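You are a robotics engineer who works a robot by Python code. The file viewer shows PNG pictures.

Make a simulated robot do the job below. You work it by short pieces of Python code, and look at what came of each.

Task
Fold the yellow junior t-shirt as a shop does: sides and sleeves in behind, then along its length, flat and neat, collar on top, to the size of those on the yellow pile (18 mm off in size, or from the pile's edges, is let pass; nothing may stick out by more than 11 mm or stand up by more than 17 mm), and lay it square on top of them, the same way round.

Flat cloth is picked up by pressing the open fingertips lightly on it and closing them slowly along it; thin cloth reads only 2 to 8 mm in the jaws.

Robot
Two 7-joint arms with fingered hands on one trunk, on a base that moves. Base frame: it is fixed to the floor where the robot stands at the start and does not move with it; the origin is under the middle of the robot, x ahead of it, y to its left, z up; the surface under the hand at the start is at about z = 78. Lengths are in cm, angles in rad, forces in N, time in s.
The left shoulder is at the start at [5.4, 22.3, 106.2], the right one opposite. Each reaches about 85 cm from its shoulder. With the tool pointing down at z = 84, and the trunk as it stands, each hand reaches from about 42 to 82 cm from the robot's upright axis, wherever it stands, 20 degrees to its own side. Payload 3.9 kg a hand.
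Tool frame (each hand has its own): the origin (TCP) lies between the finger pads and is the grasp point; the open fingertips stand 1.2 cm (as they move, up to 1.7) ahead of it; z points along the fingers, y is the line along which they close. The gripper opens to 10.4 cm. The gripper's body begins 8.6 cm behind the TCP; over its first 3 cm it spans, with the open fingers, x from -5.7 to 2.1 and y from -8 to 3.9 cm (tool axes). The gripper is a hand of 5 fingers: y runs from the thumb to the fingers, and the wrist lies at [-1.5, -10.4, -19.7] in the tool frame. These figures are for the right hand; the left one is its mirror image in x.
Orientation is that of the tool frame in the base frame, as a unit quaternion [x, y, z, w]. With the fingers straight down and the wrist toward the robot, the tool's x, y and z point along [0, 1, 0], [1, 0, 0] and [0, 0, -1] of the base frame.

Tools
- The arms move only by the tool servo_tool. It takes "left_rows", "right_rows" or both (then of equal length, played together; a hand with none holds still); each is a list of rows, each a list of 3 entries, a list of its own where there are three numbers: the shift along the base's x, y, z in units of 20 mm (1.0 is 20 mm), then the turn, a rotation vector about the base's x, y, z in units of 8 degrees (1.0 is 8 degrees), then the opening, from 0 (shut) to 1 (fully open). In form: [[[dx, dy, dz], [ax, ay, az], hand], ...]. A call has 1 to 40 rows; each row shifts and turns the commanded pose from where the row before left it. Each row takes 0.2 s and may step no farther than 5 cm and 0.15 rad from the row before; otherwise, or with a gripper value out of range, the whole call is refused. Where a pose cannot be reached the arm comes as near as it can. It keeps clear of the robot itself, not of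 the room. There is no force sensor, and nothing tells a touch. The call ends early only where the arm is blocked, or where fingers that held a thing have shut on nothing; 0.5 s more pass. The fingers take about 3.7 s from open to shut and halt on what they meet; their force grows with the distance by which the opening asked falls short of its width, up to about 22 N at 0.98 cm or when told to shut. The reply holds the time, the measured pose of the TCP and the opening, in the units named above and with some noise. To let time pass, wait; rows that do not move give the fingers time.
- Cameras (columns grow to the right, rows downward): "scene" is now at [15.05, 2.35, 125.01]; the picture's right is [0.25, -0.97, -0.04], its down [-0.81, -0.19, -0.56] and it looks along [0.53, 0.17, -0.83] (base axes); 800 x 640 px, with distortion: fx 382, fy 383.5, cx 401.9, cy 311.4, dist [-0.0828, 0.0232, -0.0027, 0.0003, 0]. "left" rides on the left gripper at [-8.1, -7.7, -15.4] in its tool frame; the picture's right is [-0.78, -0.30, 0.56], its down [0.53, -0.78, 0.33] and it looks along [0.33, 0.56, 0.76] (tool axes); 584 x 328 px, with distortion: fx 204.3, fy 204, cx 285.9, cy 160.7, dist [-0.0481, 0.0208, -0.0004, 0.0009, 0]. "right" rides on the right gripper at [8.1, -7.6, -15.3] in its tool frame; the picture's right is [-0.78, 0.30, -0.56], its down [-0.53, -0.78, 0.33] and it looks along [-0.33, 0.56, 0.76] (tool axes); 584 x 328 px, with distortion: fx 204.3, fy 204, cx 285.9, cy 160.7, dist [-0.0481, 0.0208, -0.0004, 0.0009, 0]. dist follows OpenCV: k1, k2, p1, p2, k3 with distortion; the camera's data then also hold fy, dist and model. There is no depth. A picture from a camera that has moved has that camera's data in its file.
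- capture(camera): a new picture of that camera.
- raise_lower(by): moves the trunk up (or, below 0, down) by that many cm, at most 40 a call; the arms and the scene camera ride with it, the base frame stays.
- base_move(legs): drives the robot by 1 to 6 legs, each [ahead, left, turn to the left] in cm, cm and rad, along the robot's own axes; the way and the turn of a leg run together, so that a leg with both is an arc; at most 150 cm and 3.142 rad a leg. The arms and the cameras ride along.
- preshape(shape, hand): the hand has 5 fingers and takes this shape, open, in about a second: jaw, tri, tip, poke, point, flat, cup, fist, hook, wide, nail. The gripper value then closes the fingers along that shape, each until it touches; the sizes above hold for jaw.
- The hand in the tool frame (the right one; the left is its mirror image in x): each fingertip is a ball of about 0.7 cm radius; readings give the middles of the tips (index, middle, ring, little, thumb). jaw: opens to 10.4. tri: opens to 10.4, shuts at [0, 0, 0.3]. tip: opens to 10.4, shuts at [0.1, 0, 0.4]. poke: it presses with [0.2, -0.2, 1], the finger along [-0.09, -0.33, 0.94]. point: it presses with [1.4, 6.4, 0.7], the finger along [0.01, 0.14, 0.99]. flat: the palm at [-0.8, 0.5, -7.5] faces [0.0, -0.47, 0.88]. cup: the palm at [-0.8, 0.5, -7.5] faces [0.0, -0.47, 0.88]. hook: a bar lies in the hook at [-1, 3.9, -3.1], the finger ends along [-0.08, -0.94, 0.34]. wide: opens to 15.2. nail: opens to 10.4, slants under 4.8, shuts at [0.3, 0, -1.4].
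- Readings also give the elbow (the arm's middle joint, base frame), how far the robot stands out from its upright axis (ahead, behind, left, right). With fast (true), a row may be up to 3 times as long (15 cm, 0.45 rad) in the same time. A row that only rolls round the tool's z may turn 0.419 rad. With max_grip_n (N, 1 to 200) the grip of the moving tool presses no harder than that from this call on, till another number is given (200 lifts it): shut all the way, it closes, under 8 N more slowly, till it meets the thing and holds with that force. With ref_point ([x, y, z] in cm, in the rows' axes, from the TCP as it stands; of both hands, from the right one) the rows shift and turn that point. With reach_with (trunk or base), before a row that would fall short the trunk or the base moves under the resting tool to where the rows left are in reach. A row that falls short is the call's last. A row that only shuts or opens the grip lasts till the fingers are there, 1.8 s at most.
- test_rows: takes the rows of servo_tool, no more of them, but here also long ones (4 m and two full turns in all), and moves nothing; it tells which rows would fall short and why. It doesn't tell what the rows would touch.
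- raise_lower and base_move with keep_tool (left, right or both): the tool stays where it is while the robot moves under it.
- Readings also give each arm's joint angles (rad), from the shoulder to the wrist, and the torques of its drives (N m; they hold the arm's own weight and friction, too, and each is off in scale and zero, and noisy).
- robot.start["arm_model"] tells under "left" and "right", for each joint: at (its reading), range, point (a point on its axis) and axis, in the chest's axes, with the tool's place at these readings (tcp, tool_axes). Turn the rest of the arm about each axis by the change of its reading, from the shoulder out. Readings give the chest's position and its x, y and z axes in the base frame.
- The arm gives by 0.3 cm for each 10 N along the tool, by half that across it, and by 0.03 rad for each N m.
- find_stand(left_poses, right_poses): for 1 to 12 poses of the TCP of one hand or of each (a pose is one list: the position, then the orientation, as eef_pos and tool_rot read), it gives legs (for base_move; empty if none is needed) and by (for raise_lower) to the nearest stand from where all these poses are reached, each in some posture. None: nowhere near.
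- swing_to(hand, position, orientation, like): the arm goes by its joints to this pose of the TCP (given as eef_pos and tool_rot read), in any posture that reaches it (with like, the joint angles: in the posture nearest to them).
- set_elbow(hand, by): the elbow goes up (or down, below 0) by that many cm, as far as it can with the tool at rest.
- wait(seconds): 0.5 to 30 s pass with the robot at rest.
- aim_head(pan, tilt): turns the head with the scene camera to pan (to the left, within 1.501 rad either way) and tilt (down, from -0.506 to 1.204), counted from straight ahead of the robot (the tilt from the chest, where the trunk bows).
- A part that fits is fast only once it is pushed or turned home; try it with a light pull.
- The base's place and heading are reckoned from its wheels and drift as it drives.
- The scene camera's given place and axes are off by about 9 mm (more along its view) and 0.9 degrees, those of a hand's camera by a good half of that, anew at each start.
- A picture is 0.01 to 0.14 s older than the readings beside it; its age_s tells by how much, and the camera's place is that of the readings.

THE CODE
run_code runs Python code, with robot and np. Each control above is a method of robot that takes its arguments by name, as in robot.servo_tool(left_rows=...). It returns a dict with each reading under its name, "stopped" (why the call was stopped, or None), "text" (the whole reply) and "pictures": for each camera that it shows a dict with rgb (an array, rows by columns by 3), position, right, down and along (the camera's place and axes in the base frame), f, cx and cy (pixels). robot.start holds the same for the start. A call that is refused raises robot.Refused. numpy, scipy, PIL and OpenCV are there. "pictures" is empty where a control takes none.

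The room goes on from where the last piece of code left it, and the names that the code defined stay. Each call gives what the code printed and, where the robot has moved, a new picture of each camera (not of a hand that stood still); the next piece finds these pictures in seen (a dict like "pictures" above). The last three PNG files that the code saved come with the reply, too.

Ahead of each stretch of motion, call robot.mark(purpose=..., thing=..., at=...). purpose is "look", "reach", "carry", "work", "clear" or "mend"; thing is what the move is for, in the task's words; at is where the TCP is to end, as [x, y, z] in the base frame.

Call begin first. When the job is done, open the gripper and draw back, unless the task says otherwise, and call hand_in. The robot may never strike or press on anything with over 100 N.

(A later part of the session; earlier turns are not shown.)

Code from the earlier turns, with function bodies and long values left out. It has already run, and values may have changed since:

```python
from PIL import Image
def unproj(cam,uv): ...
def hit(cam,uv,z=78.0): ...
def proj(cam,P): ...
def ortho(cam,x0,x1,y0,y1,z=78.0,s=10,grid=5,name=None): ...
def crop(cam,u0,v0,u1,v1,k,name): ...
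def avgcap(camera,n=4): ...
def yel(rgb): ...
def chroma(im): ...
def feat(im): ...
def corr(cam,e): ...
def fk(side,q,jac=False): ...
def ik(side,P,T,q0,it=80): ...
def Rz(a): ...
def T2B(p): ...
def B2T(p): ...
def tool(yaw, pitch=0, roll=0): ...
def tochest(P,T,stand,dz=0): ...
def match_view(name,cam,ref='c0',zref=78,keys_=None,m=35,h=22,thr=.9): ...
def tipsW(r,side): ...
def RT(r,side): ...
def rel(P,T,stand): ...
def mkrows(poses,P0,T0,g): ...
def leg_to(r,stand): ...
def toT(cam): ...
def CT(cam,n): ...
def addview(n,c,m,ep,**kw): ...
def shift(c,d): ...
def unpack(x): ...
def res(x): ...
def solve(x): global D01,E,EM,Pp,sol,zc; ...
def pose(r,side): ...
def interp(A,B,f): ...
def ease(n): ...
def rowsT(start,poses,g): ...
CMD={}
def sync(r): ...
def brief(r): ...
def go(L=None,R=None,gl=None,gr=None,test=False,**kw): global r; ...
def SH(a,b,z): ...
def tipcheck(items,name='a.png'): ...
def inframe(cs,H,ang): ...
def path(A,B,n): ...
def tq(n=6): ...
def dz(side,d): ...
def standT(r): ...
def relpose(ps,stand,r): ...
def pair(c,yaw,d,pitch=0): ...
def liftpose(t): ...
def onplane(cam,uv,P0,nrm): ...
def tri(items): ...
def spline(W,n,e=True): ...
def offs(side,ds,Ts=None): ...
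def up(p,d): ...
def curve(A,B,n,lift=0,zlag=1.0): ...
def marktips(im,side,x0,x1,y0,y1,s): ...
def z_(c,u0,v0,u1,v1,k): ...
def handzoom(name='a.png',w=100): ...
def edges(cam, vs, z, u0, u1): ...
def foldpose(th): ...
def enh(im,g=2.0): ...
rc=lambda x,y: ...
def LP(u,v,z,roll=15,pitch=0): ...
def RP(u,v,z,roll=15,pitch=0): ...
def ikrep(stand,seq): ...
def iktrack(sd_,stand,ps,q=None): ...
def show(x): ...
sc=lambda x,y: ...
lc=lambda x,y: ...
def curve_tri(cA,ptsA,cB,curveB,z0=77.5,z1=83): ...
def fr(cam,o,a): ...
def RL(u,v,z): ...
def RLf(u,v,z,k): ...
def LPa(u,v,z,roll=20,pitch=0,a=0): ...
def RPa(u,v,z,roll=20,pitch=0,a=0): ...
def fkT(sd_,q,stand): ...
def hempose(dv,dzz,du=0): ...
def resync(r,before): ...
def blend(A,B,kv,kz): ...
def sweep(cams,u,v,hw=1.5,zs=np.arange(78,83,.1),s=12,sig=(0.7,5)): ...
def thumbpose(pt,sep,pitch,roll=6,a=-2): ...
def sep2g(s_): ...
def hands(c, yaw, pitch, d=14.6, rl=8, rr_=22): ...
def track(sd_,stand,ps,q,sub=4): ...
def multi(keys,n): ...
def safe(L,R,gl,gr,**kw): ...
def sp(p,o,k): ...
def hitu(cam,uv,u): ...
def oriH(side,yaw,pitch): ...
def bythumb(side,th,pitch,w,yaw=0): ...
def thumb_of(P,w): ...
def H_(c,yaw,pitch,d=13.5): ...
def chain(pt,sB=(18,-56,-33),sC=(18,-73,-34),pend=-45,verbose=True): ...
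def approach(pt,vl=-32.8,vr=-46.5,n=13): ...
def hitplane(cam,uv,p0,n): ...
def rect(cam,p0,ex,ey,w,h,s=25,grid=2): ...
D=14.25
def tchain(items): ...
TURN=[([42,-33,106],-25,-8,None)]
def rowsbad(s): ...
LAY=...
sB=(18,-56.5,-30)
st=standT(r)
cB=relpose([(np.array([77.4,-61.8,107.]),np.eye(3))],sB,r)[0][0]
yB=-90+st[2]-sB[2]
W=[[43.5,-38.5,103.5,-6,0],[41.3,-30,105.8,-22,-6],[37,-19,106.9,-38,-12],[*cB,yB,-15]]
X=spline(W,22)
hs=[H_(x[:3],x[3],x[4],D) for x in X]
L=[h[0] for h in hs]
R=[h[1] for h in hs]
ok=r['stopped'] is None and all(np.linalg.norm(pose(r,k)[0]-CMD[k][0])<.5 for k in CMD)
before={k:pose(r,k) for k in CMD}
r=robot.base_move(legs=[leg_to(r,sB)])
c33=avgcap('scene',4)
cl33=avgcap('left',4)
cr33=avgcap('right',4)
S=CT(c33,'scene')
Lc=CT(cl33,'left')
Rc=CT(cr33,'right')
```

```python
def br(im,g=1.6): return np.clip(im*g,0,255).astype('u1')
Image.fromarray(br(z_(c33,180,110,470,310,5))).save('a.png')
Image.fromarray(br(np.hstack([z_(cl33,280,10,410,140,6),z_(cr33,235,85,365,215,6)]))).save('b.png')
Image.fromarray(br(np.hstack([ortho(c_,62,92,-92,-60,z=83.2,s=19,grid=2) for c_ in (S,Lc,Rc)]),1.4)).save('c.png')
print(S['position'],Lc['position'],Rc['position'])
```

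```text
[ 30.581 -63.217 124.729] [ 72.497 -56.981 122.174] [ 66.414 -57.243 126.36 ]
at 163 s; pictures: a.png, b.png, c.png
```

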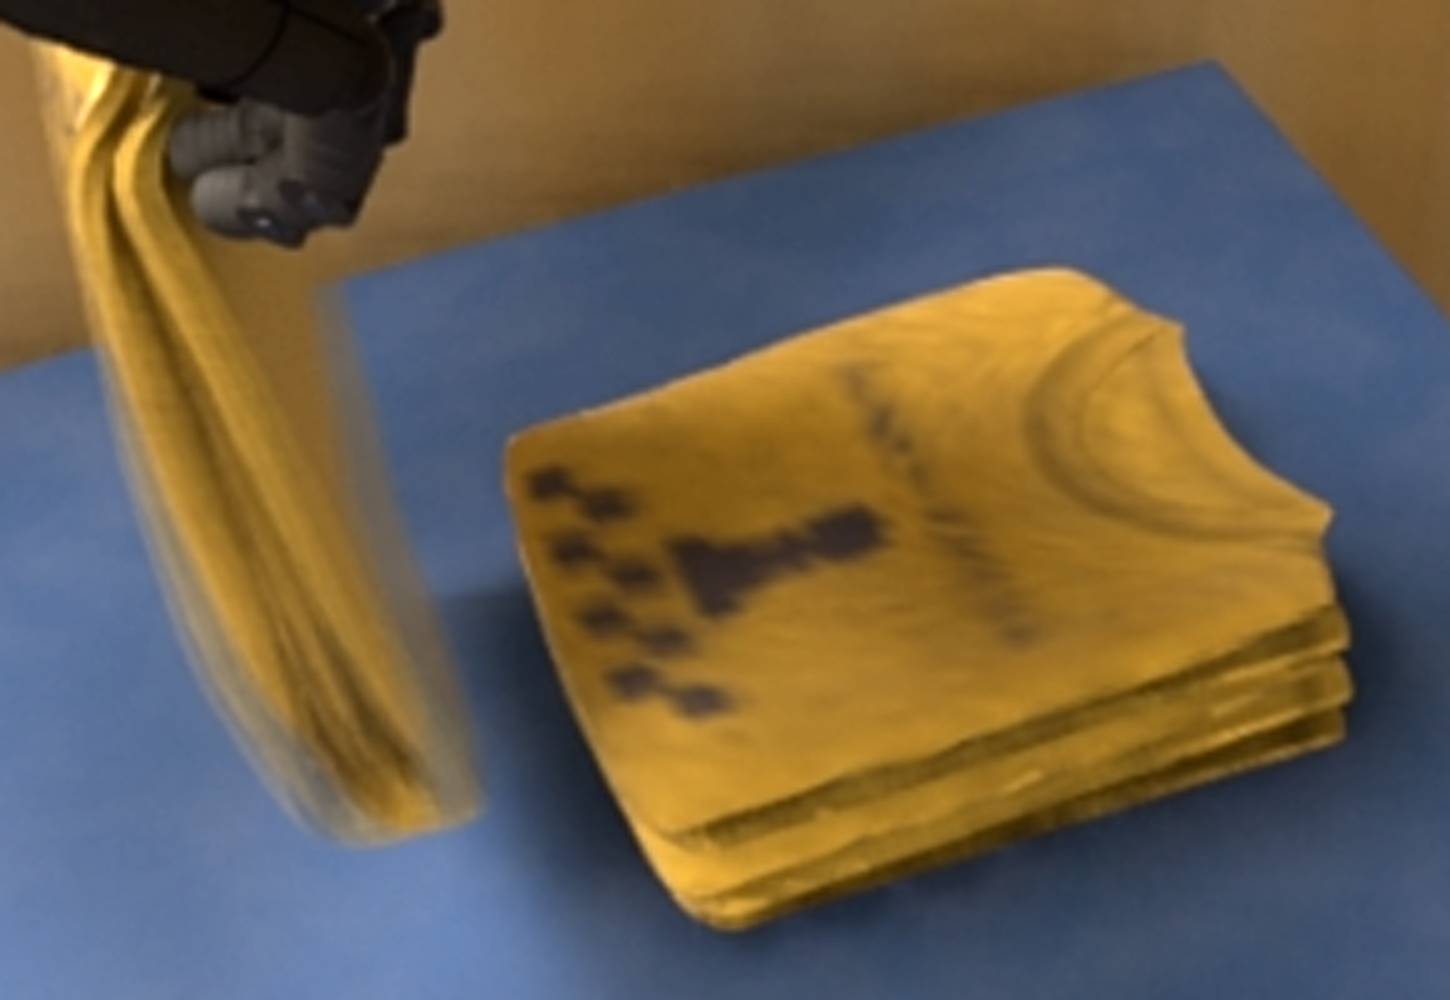

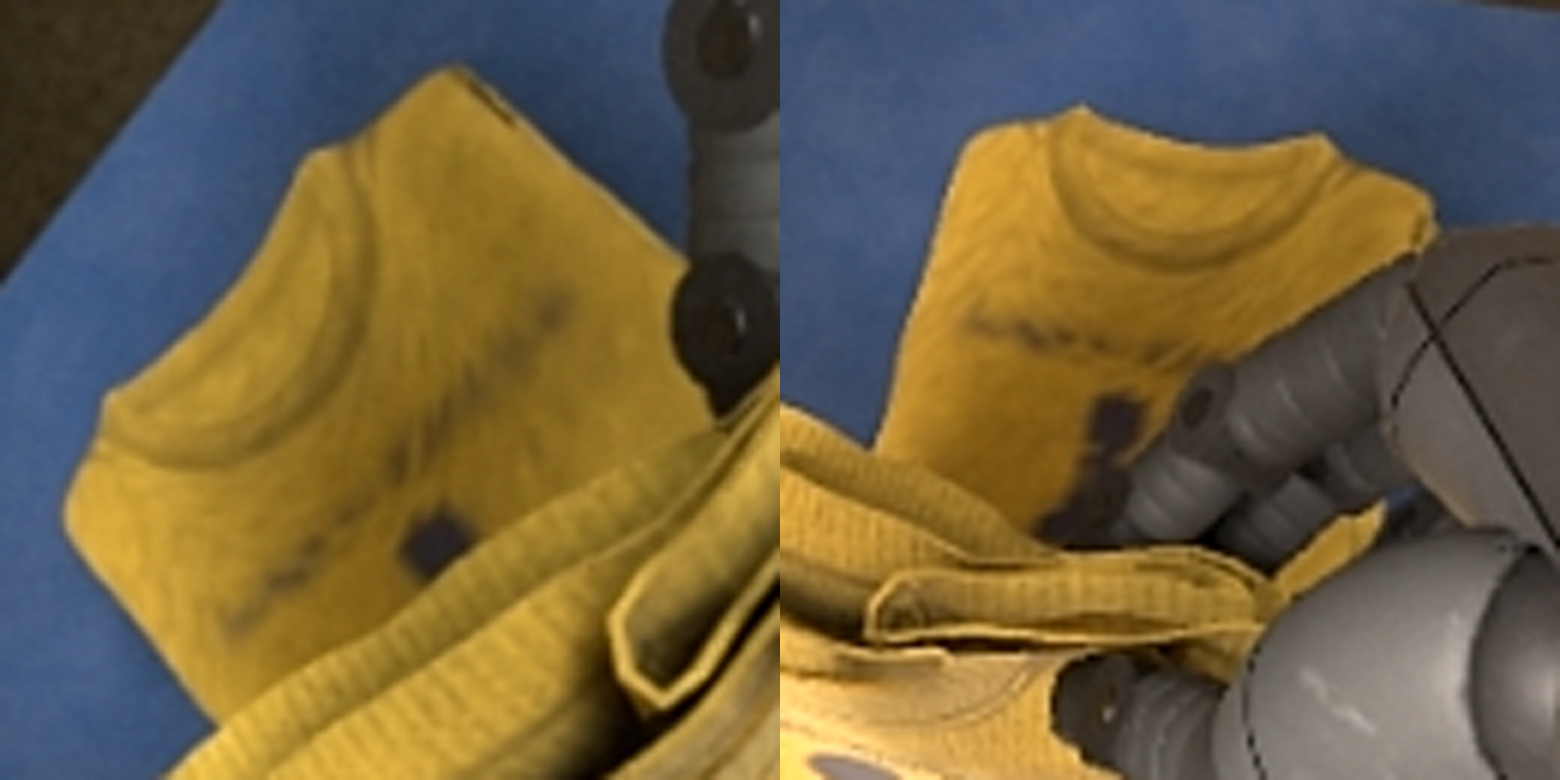

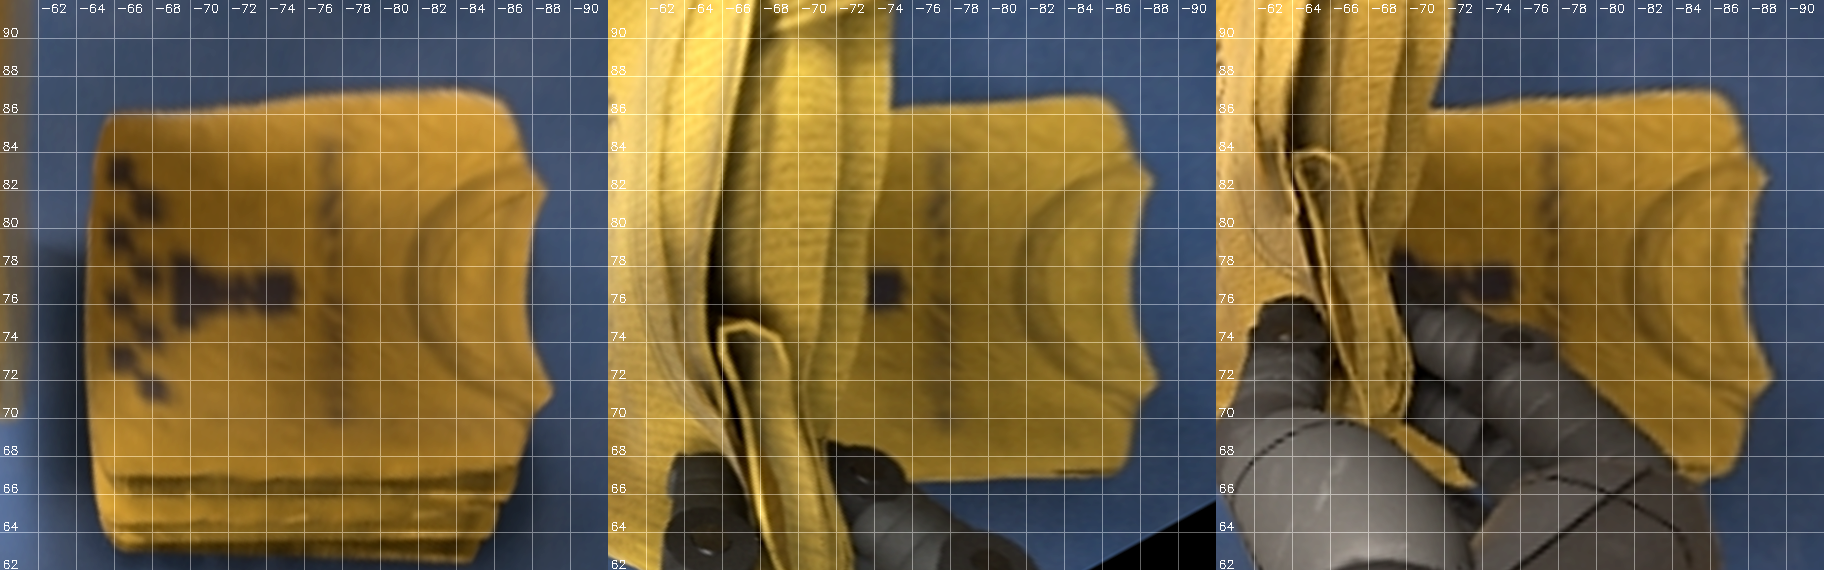

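```python
oS,oL,oR=(180,110),(280,10),(235,85)
pts={'tipFar':[(S,sp((1183,325),oS,5)),(Lc,sp((105,393),oL,6)),(Rc,sp((1084-780,103),oR,6))],
'tipNear':[(S,sp((1334,512),oS,5)),(Lc,sp((308,152),oL,6)),(Rc,sp((1325-780,133),oR,6))],
'pawnhead':[(S,sp((850,530),oS,5)),(Lc,sp((438,545),oL,6)),(Rc,sp((1118-780,422),oR,6))],
'shNear':[(S,sp((1335,600),oS,5)),(Lc,sp((460,68),oL,6)),(Rc,sp((1425-780,195),oR,6))],
'collarlow':[(S,sp((1040,455),oS,5)),(Lc,sp((320,385),oL,6)),(Rc,sp((1180-780,268),oR,6))],
}
for k,v in pts.items():
    P,e=tri(v);print(k,P.round(2),e)
print('bottom corners',hit(S,[sp((728,930),oS,5),sp((1342,742),oS,5)],77.9).round(2))
print('fold edge',hit(S,[sp((508,440),oS,5),sp((520,560),oS,5),sp((575,715),oS,5),sp((665,835),oS,5)],82.6).round(2))
print('table edge',hit(S,[(205,622),(400,543),(663,403),(423,123)],77.85).round(2))
c34=avgcap('scene',4);cl34=avgcap('left',4);cr34=avgcap('right',4)
S=CT(c34,'scene');Lc=CT(cl34,'left');Rc=CT(cr34,'right')
Image.fromarray(br(z_(c34,180,110,470,310,5))).save('a.png')
# side view rectified on plane u=67.2
Image.fromarray(rect(S,[67.2,-52,110],np.array([0,-1.,0]),np.array([0,0,-1.]),42,34,s=26)).save('b.png')
Image.fromarray(br(np.hstack([z_(cl34,240,10,520,250,3),z_(cr34,120,80,400,320,3)]))).save('c.png')
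```

```text
tipFar [ 82.66 -89.3   82.67] [array([ 0.4, -0.5]), array([-0.4, -0.1]), array([0.1, 0.8])]
tipNear [ 71.89 -89.66  82.5 ] [array([ 0.3, -0.5]), array([-0.6,  0.1]), array([0.3, 0.8])]
pawnhead [ 76.82 -74.61  83.09] [array([-0.2,  0. ]), array([-0.7,  0.1]), array([0.5, 0.3])]
shNear [ 67.21 -86.81  83.42] [array([-1.4,  1.3]), array([-2. , -0.6]), array([0.6, 0.4])]
collarlow [ 76.11 -81.06  84.48] [array([ 0.3, -0.2]), array([ 0.6, -0.2]), array([-0.5, -0.1])]
bottom corners [[ 67.22 -66.67  77.9 ]
 [ 66.33 -87.44  77.9 ]]
fold edge [[ 86.52 -65.64  82.6 ]
 [ 80.5  -64.61  82.6 ]
 [ 73.14 -64.51  82.6 ]
 [ 67.52 -65.68  82.6 ]]
table edge [[  33.54  -42.96   77.85]
 [  32.39  -63.77   77.85]
 [  32.31 -101.74   77.85]
 [ 105.27 -101.8    77.85]]
at 163 s; pictures: a.png, b.png, c.png
```

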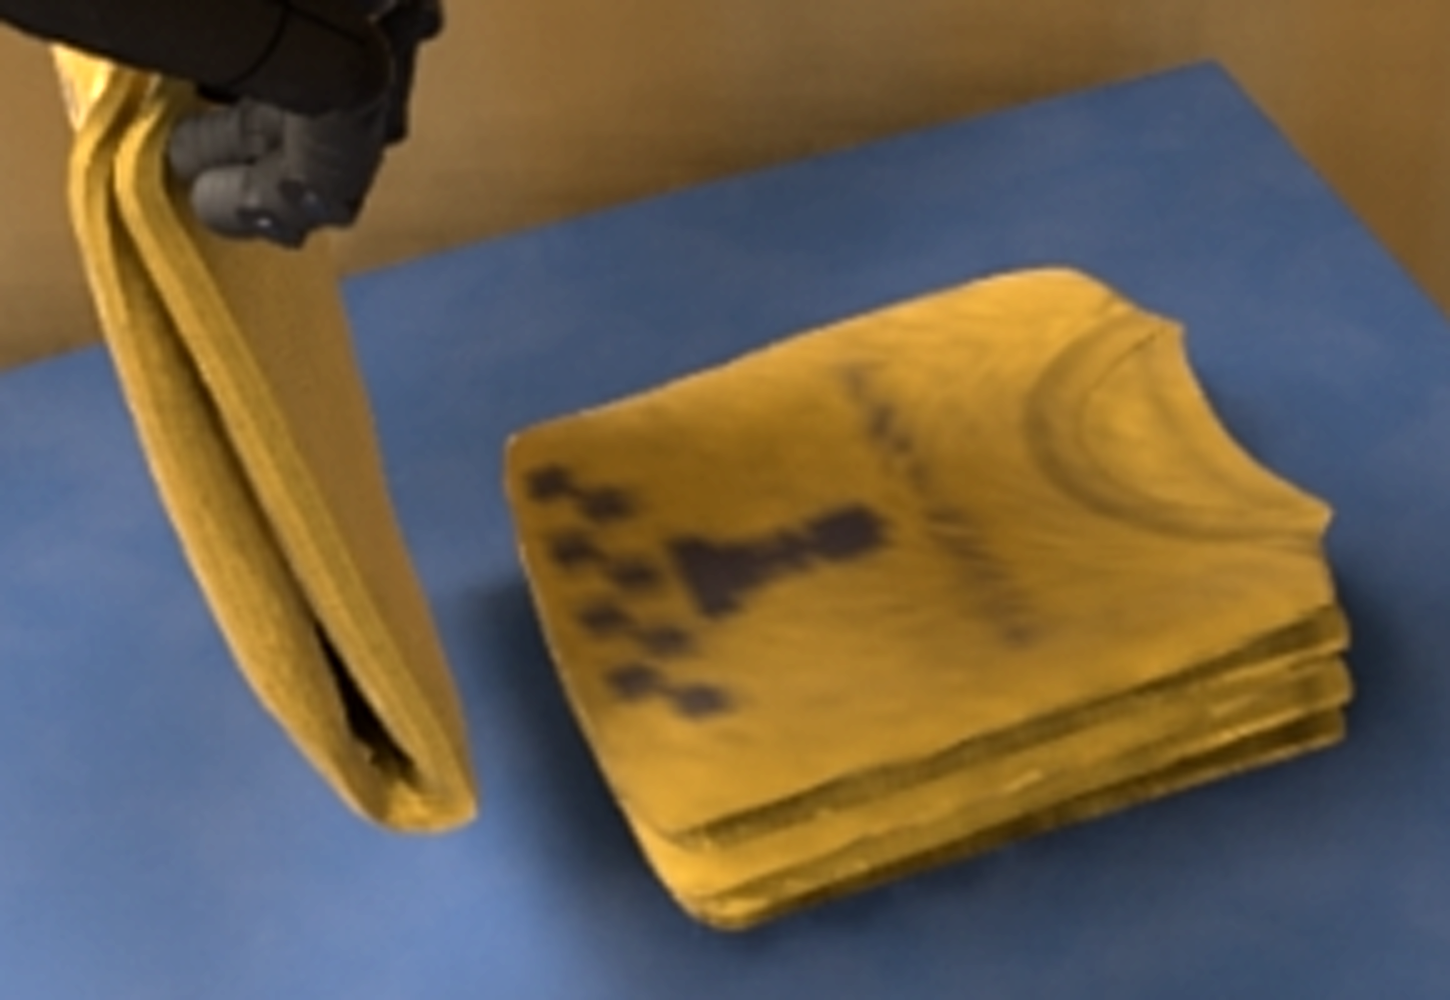

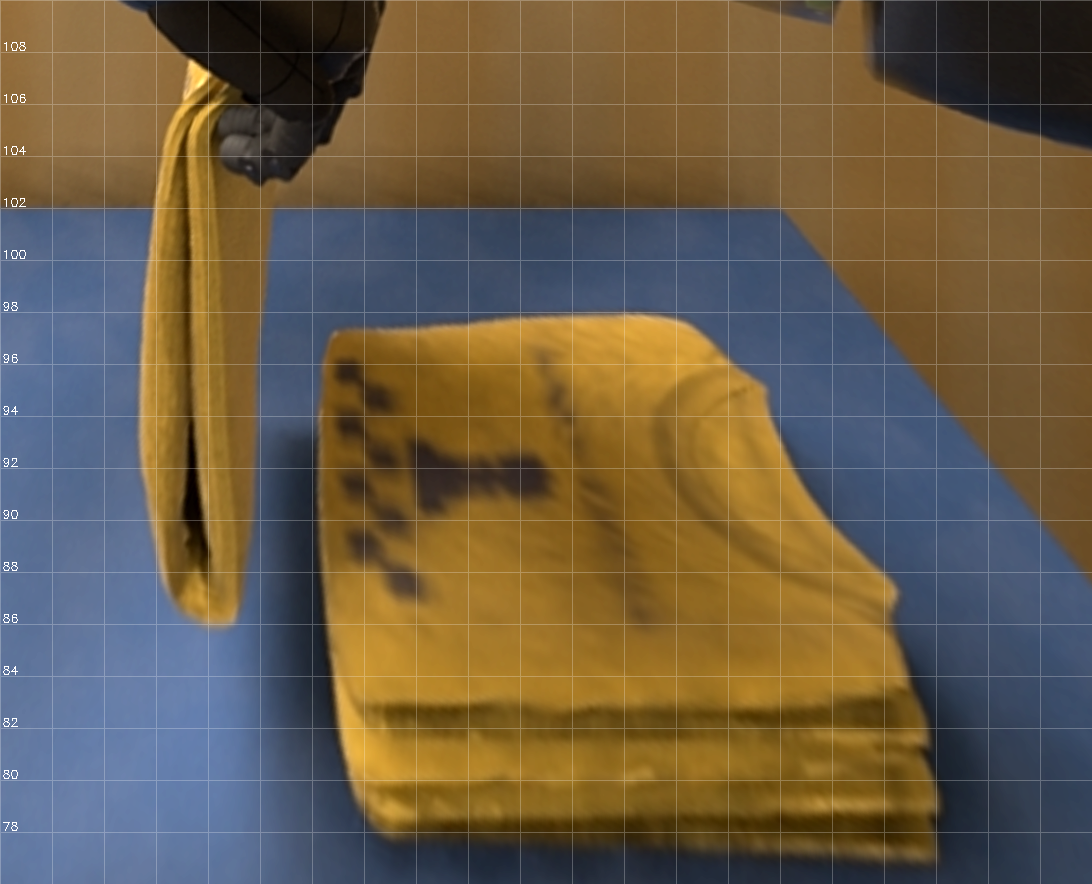

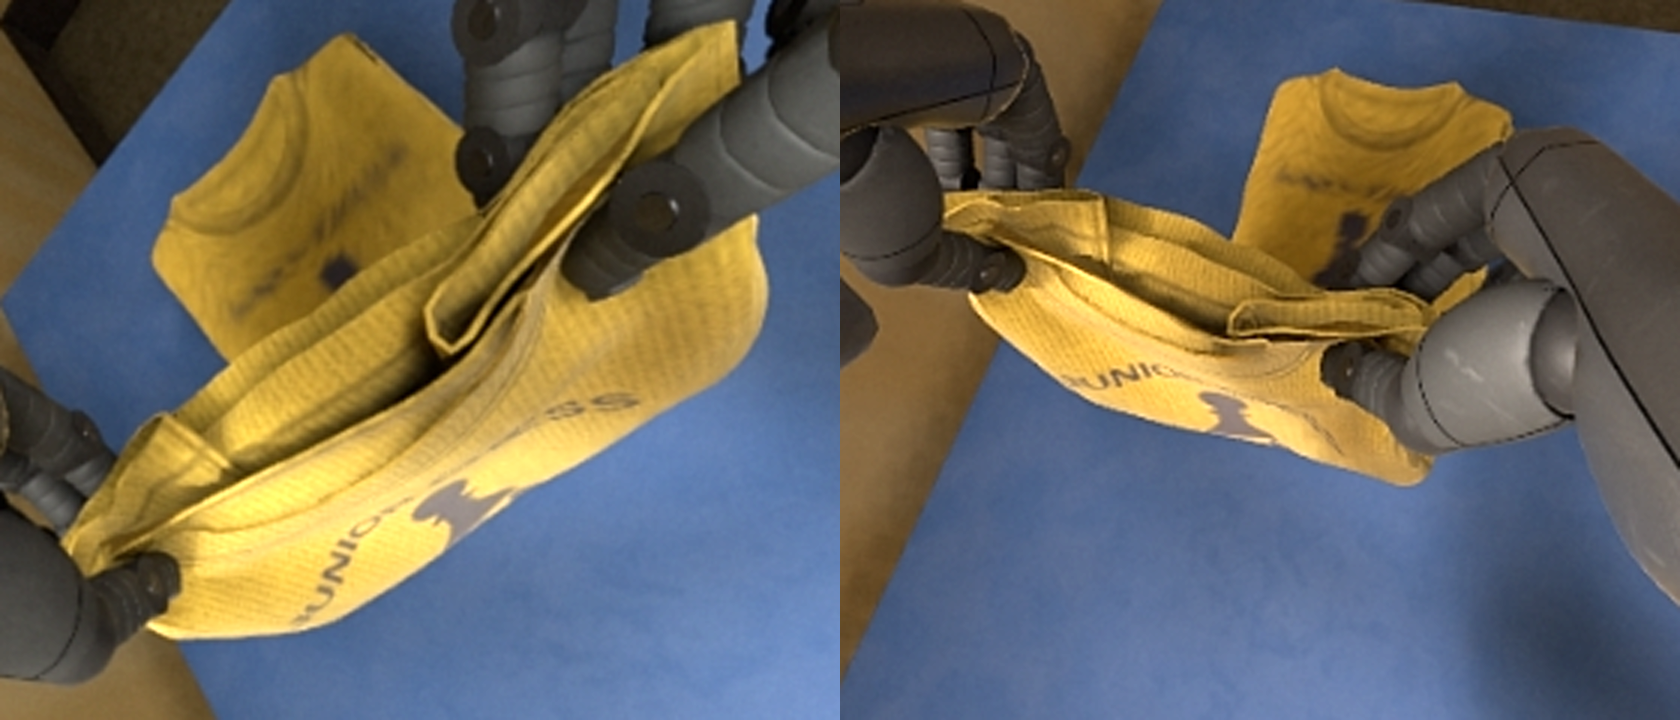

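```python
c0=(CMD['left'][0]+CMD['right'][0])/2;print(c0)
LAY1=[(76.8,-63.6,105.2,-15.5),(76.7,-65.1,103.45,-16),(76.72,-69.2,102.5,-20),(76.8,-74.5,99.6,-25),(76.85,-77.8,96.8,-29)]
LAY2=[(76.85,-77.8,96.8,-29),(76.9,-80.4,94.0,-34),(77,-84.3,88.3,-44),(77,-86.0,85.3,-50),(77,-91.5,85.3,-50)]
YW=-89.5
print(rowsbad(tchain([(x[:3],YW,x[3],None) for x in LAY1+[(76.85,-79,95.6,-31),(76.9,-80.4,94.0,-34)]])))
for sC in ((18.3,-70,-38),(18.3,-72,-36),(18.3,-73,-38),(18.3,-70,-42),(18.3,-74,-34),(18.3,-68,-44)):
    for pe in (-50,-58):
        L2=[(*x[:3],x[3]+(pe+50)*(i>1)) for i,x in enumerate(LAY2)]
        print(sC,pe,rowsbad(tchain([(x[:3],YW,x[3],None) for x in LAY1]+[(x[:3],YW,x[3],sC) for x in L2])))
```

```text
[ 77.096 -61.013 107.015]
L:6, 7 (0.9)
(18.3, -70, -38) -50 OK
(18.3, -70, -38) -58 L:10 (3.0)
(18.3, -72, -36) -50 OK
(18.3, -72, -36) -58 L:10 (2.1)
(18.3, -73, -38) -50 OK
(18.3, -73, -38) -58 OK
(18.3, -70, -42) -50 OK
(18.3, -70, -42) -58 L:10 (0.8)
(18.3, -74, -34) -50 OK
(18.3, -74, -34) -58 L:10 (1.3)
(18.3, -68, -44) -50 OK
(18.3, -68, -44) -58 L:10 (1.7)
at 163 s; pictures: scene
```

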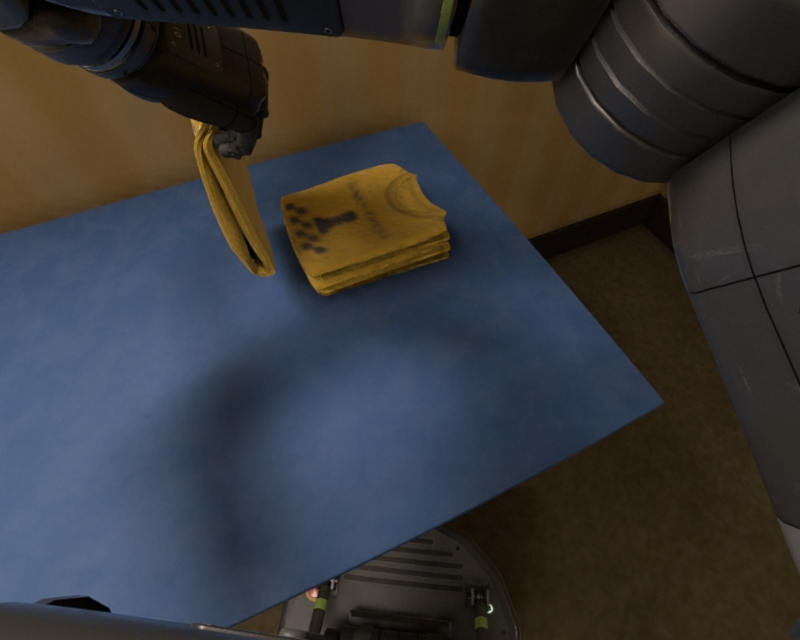

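```python
LAY1=[(76.85,-63.5,105.1,-15.5),(76.7,-65.2,103.5,-16),(76.72,-69.2,102.45,-20),(76.8,-74.3,99.6,-25),(76.85,-77.0,97.3,-28)]
print(rowsbad(tchain([(x[:3],YW,x[3],None) for x in LAY1]+[(x[:3],YW,x[3],(18.3,-72,-38)) for x in LAY1[-1:]+LAY2[1:]])))
y0=np.degrees(np.arctan2(*(CMD['left'][0]-CMD['right'][0])[[1,0]]))-90;print(y0)
W=[[*c0,y0,-15]]+[[*x[:3],YW,x[3]] for x in LAY1]
X=spline(W,24);hs=[H_(x[:3],x[3],x[4],D) for x in X]
L=[h[0] for h in hs];R=[h[1] for h in hs]
robot.mark(purpose='carry',thing='folded yellow t-shirt onto the yellow pile',at=T2B(H_([77,-86,85.3],YW,-50,D)[0][0]).tolist())
safe(L,R,[0]*24,[0]*24)
c35=avgcap('scene',4);cl35=avgcap('left',4);cr35=avgcap('right',4)
S=CT(c35,'scene');Lc=CT(cl35,'left');Rc=CT(cr35,'right')
Image.fromarray(rect(S,[67.2,-52,110],np.array([0,-1.,0]),np.array([0,0,-1.]),42,34,s=26)).save('a.png')
Image.fromarray(br(np.hstack([ortho(c_,62,92,-84,-58,z=84,s=22,grid=2) for c_ in (S,Lc,Rc)]),1.3)).save('b.png')
```

```text
OK
-89.54117977582477
every row is in reach
left fingertips at the last pose, as now bent (base frame): [[103.0, -49.2, 96.2], [104.6, -48.6, 96.7], [105.9, -48.1, 97.5], [107.4, -48.5, 98.8], [102.7, -47.9, 97.3]]
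right fingertips at the last pose, as now bent (base frame): [[90.8, -53.1, 97.1], [89.3, -53.1, 96.0], [87.5, -52.7, 95.5], [85.6, -53.4, 95.5], [89.6, -51.9, 97.4]]
t 168.9 stopped None chest [35.49, -48.82, 106.66]
left [ 83.89 -77.05  97.3 ] err [-0.08 -0.12  0.  ] [-0.2 -0.4  0.1] w 0.57 q [1.84, 0.086, -1.127, 0.532, 1.185, -1.655, -0.75] 
   tips [[-0.67, 1.29, 0.35], [1.09, 1.02, 0.26], [2.69, 0.65, -0.02], [4.36, 0.7, -1.14], [-0.43, -0.36, 0.1]] tq [19.71, 0.91, 3.98, 4.23, -0.01, 0.41, 0.06]
right [ 69.74 -77.14  97.36] err [ 0.02 -0.08  0.06] [-0.3  0.1  0.3] w 0.25 q [1.946, 0.201, -1.552, 1.667, 1.194, -1.504, 2.908] 
   tips [[0.78, 0.82, 0.42], [-0.92, 0.97, 0.43], [-2.89, 0.43, 0.09], [-4.22, 0.35, -1.34], [0.05, -0.65, 0.2]] tq [21.94, 0.66, 9.27, -2.19, -0.76, -0.03, 0.0]
at 169 s; pictures: scene, right, left, a.png, b.png
```

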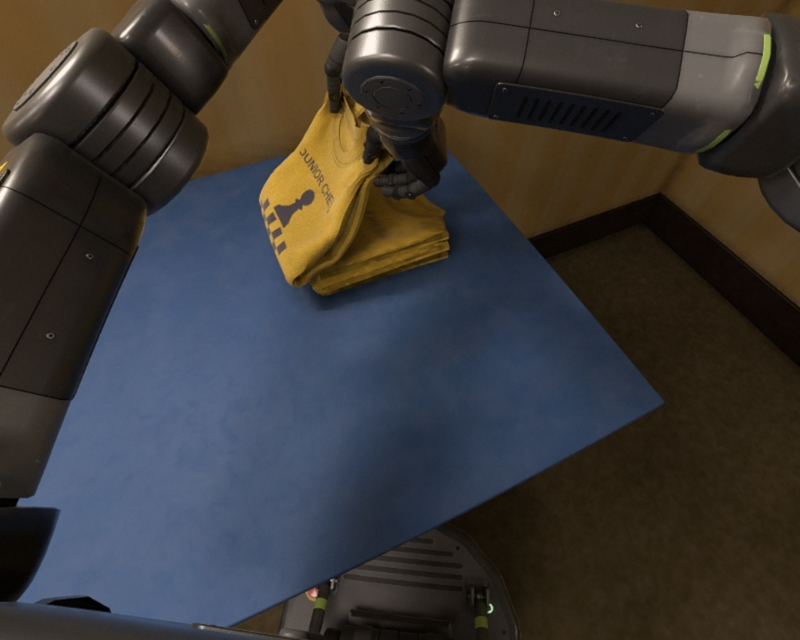

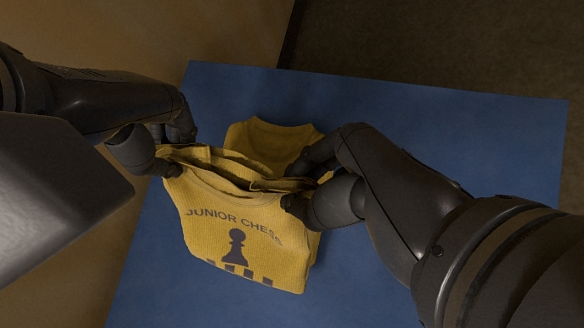

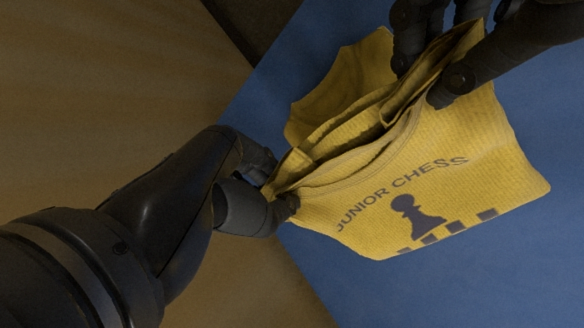

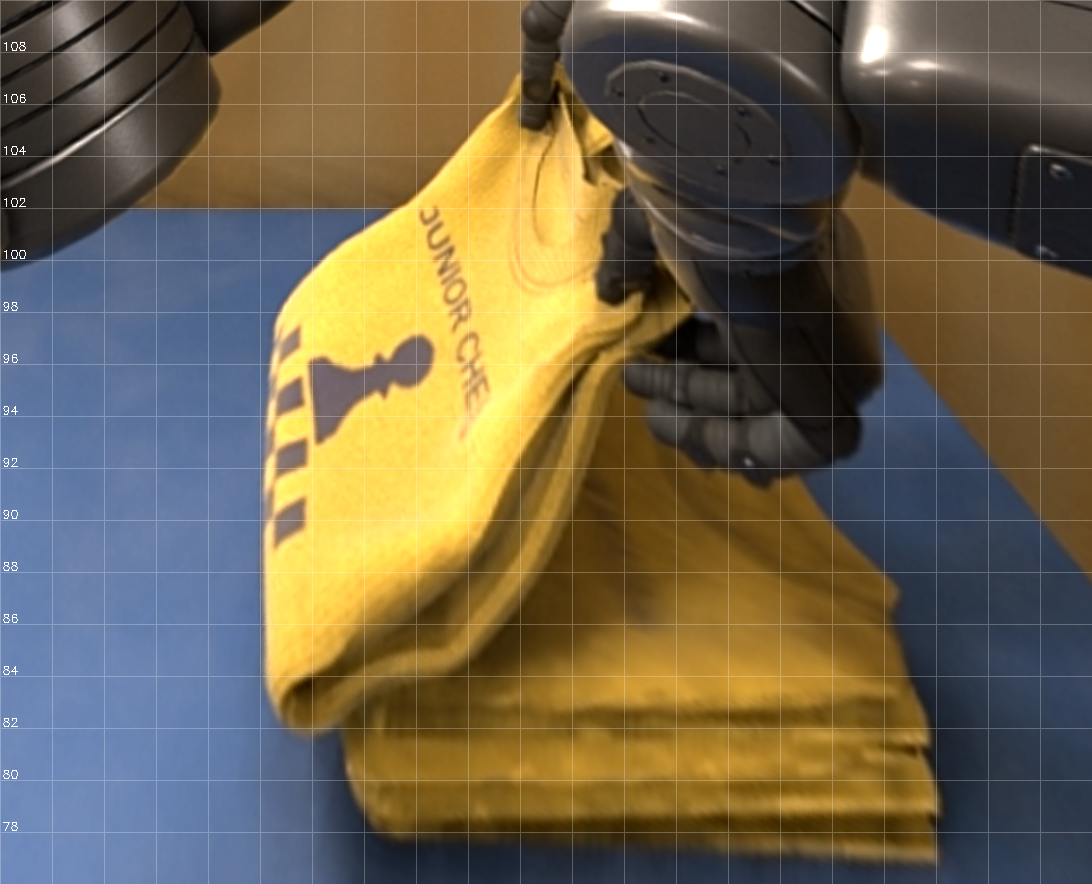

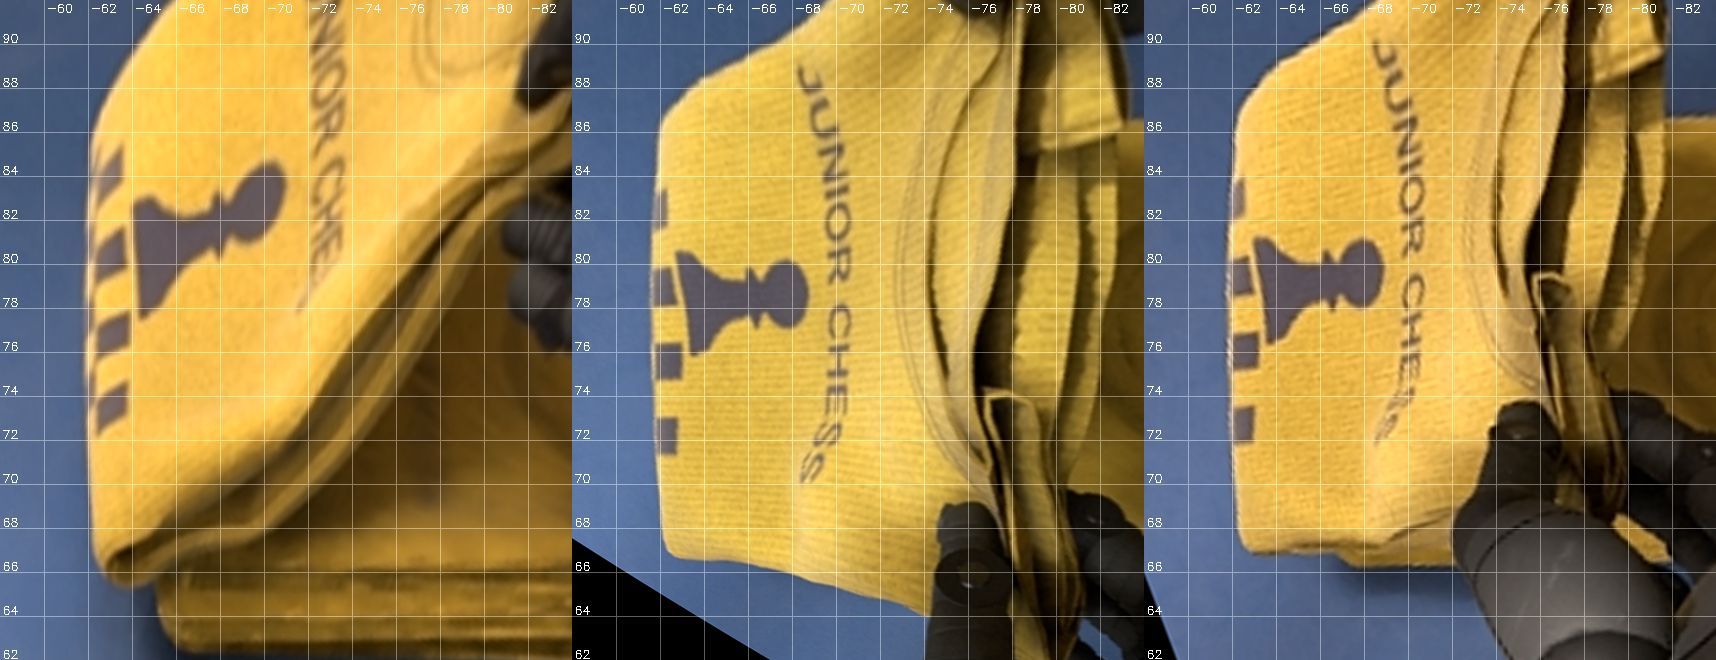

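```python
sC=(18.3,-72.3,-38)
leg=leg_to(r,sC);print(leg)
before={k:pose(r,k) for k in CMD}
r=robot.base_move(legs=[leg],keep_tool='both');print(r['text'][-500:]);brief(r);print(standT(r),r['stopped'])
c36=avgcap('scene',4);cl36=avgcap('left',4);cr36=avgcap('right',4)
S=CT(c36,'scene');Lc=CT(cl36,'left');Rc=CT(cr36,'right')
Image.fromarray(rect(S,[67.2,-52,110],np.array([0,-1.,0]),np.array([0,0,-1.]),42,34,s=26)).save('a.png')
Image.fromarray(br(np.hstack([ortho(c_,62,92,-92,-58,z=83,s=18,grid=2) for c_ in (S,Lc,Rc)]),1.3)).save('b.png')
```

```text
[9.022421687617067, -13.524392040754458, -0.14979249665883762]
[0.05, -0.65, 0.2]]
right_joint angles: [1.977, -0.316, -1.518, 1.389, 1.215, -1.548, 3.012]
right_joint torques: [17.51, 3.07, 8.42, -1.99, -0.81, -0.01, 0.05]
right_elbow: [67.6, -83.6, 114.1]
trunk travel left (down, up): [-18.5, 20.6]
robot x, y, heading: [37.98, -62.59, -0.34]
stands out: [64.0, 42.0, 52.0, 29.0]
chest position: [39.8, -62.49, 106.79]
chest axes: [[0.9305, -0.3326, -0.1533], [0.3362, 0.9418, -0.0028], [0.1453, -0.049, 0.9882]]
head pan, tilt: [0.098, 0.822]
cut short: leg 1
t 172.7 stopped None chest [39.8, -62.49, 106.79]
left [ 83.9  -76.78  97.26] err [-0.07  0.15 -0.04] [ 0.2 -0.3  0.3] w 0.57 q [1.662, 0.792, -1.014, 1.354, 1.3, -1.84, -0.555] 
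   tips [[-0.67, 1.29, 0.35], [1.09, 1.02, 0.26], [2.69, 0.65, -0.02], [4.36, 0.7, -1.14], [-0.43, -0.36, 0.1]] tq [15.71, 0.35, 6.47, 3.26, -0.19, 0.41, 0.07]
right [ 69.73 -76.92  97.35] err [0.   0.14 0.05] [-0.2  0.5  0.2] w 0.25 q [1.977, -0.316, -1.518, 1.389, 1.215, -1.548, 3.012] 
   tips [[0.78, 0.82, 0.42], [-0.92, 0.97, 0.43], [-2.89, 0.43, 0.09], [-4.22, 0.35, -1.34], [0.05, -0.65, 0.2]] tq [17.51, 3.07, 8.42, -1.99, -0.81, -0.01, 0.05]
[ 17.401 -71.114 -36.981] None
at 173 s; pictures: scene, a.png, b.png
```

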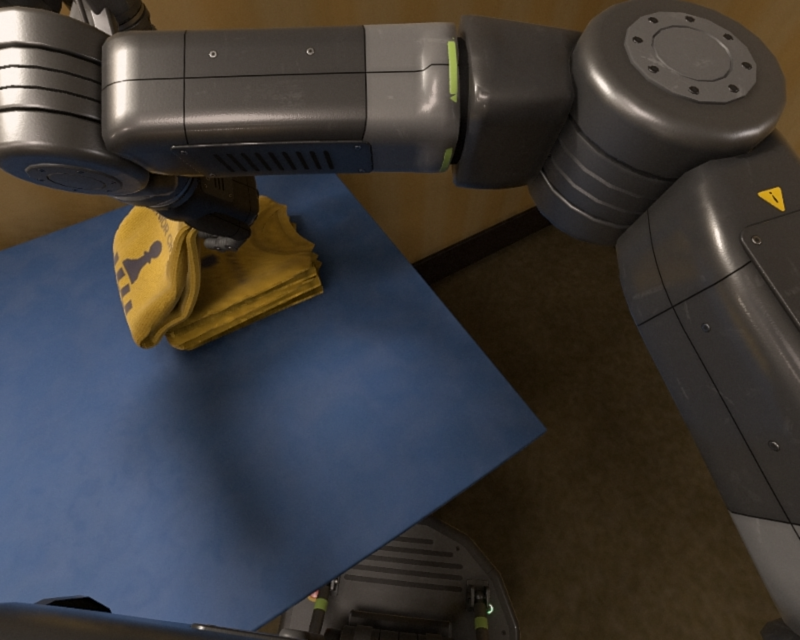

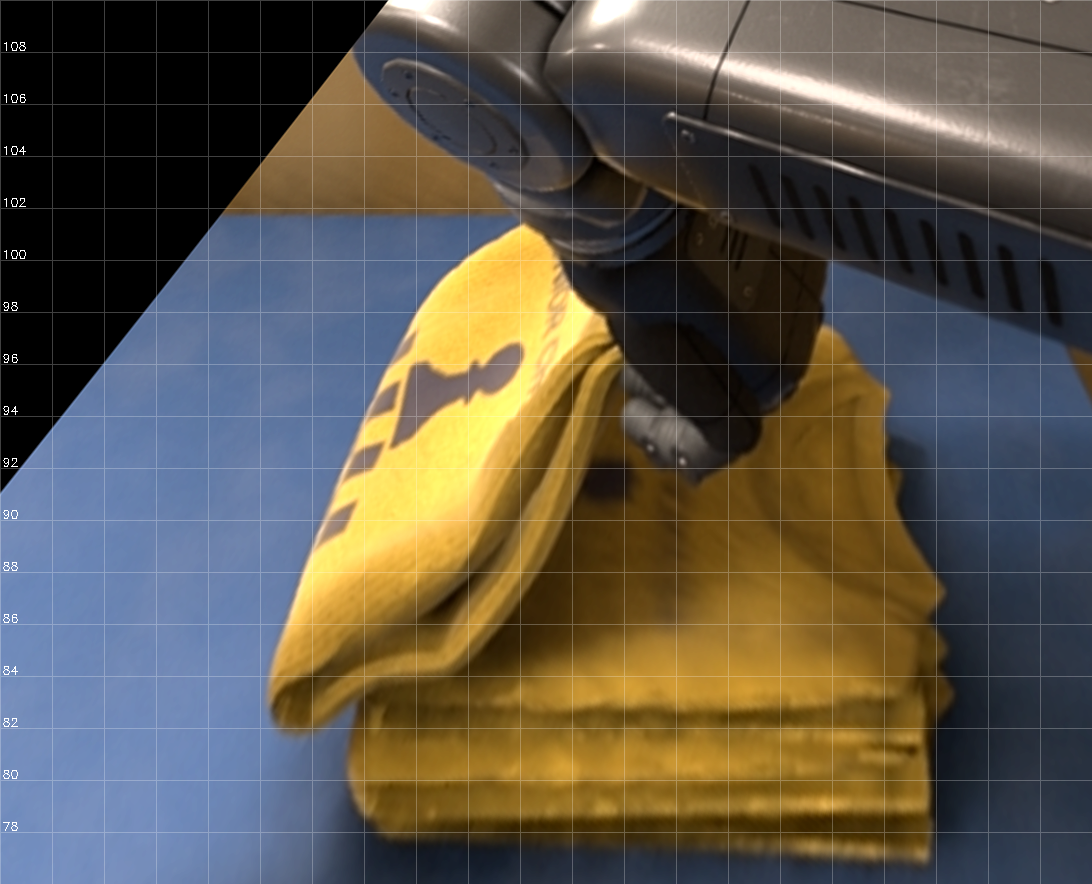

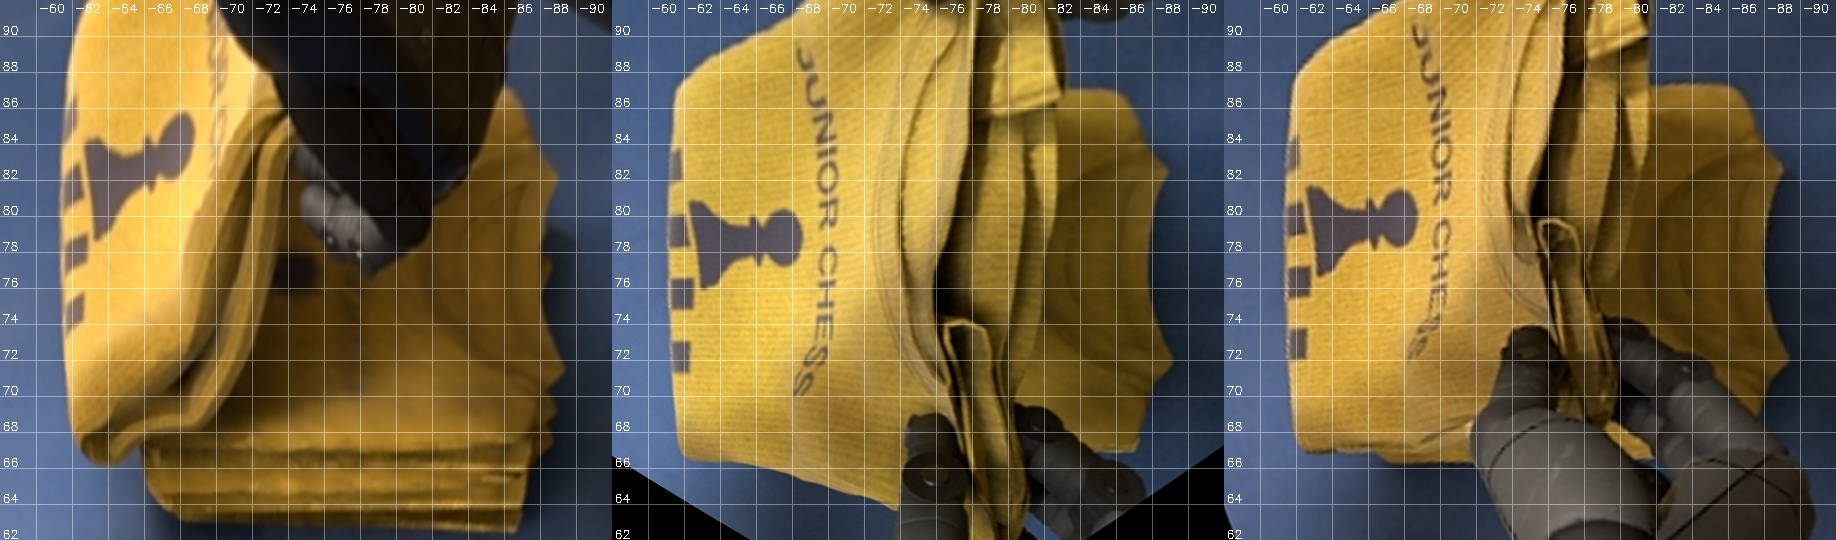

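```python
print(r['text'][:400]);print([k for k in r if k!='pictures'])
Image.fromarray(br(z_(c36,100,170,340,360,6))).save('a.png')
Image.fromarray(br(np.hstack([z_(cl36,270,10,420,160,6),z_(cr36,205,95,355,245,6)]))).save('b.png')
LAY2=[(76.85,-79.5,97.0,-30),(76.9,-81.3,96.3,-33),(76.95,-83.6,92.8,-39),(77,-85.3,88.6,-45),(77,-86.0,85.3,-50),(77,-91.5,85.3,-50)]
for pe in (-50,-55,-60):
    L2=[(*x[:3],x[3]+(pe+50)*min(1,i/4)) for i,x in enumerate(LAY2)]
    print(pe,tchain([(x[:3],YW,x[3],None) for x in L2]))
```

```text
t: 172.7
left_eef_pos: [103.11, -48.0, 97.26]
left_tool_rot: [0.956, 0.129, 0.064, -0.256]
left_grip_width: 0.57
left_shape: jaw
left_fingertips: [[-0.67, 1.29, 0.35], [1.09, 1.02, 0.26], [2.69, 0.65, -0.02], [4.36, 0.7, -1.14], [-0.43, -0.36, 0.1]]
left_joint angles: [1.662, 0.792, -1.014, 1.354, 1.3, -1.84, -0.555]
left_joint torques: [15.71, 0.35, 6.47, 3.26, -0.19, 0.41, 0.07]
left_elbow: [81.
['stopped', 'text', 't', 'left_eef_pos', 'left_tool_rot', 'left_grip_width', 'left_shape', 'left_fingertips', 'left_joint angles', 'left_joint torques', 'left_elbow', 'right_eef_pos', 'right_tool_rot', 'right_grip_width', 'right_shape', 'right_fingertips', 'right_joint angles', 'right_joint torques', 'right_elbow', 'trunk travel left (down, up)', 'robot x, y, heading', 'stands out', 'chest position', 'chest axes', 'head pan, tilt', 'cut short']
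-50 OK
-55 left hand would fall short: row 6 (row 6: the arm is stretched; short by 1.8 cm and 0.0 rad; the last pose is in reach with the trunk moved by -15.0 cm; with reach_with the robot looks for a place fro
-60 left hand would fall short: row 6 (row 6: joint 4 at its end (1 is at the shoulder); short by 3.5 cm and 0.0 rad; the last pose is in reach with the trunk moved by -15.0 cm; with reach_with the robot
at 173 s; pictures: scene, a.png, b.png
```

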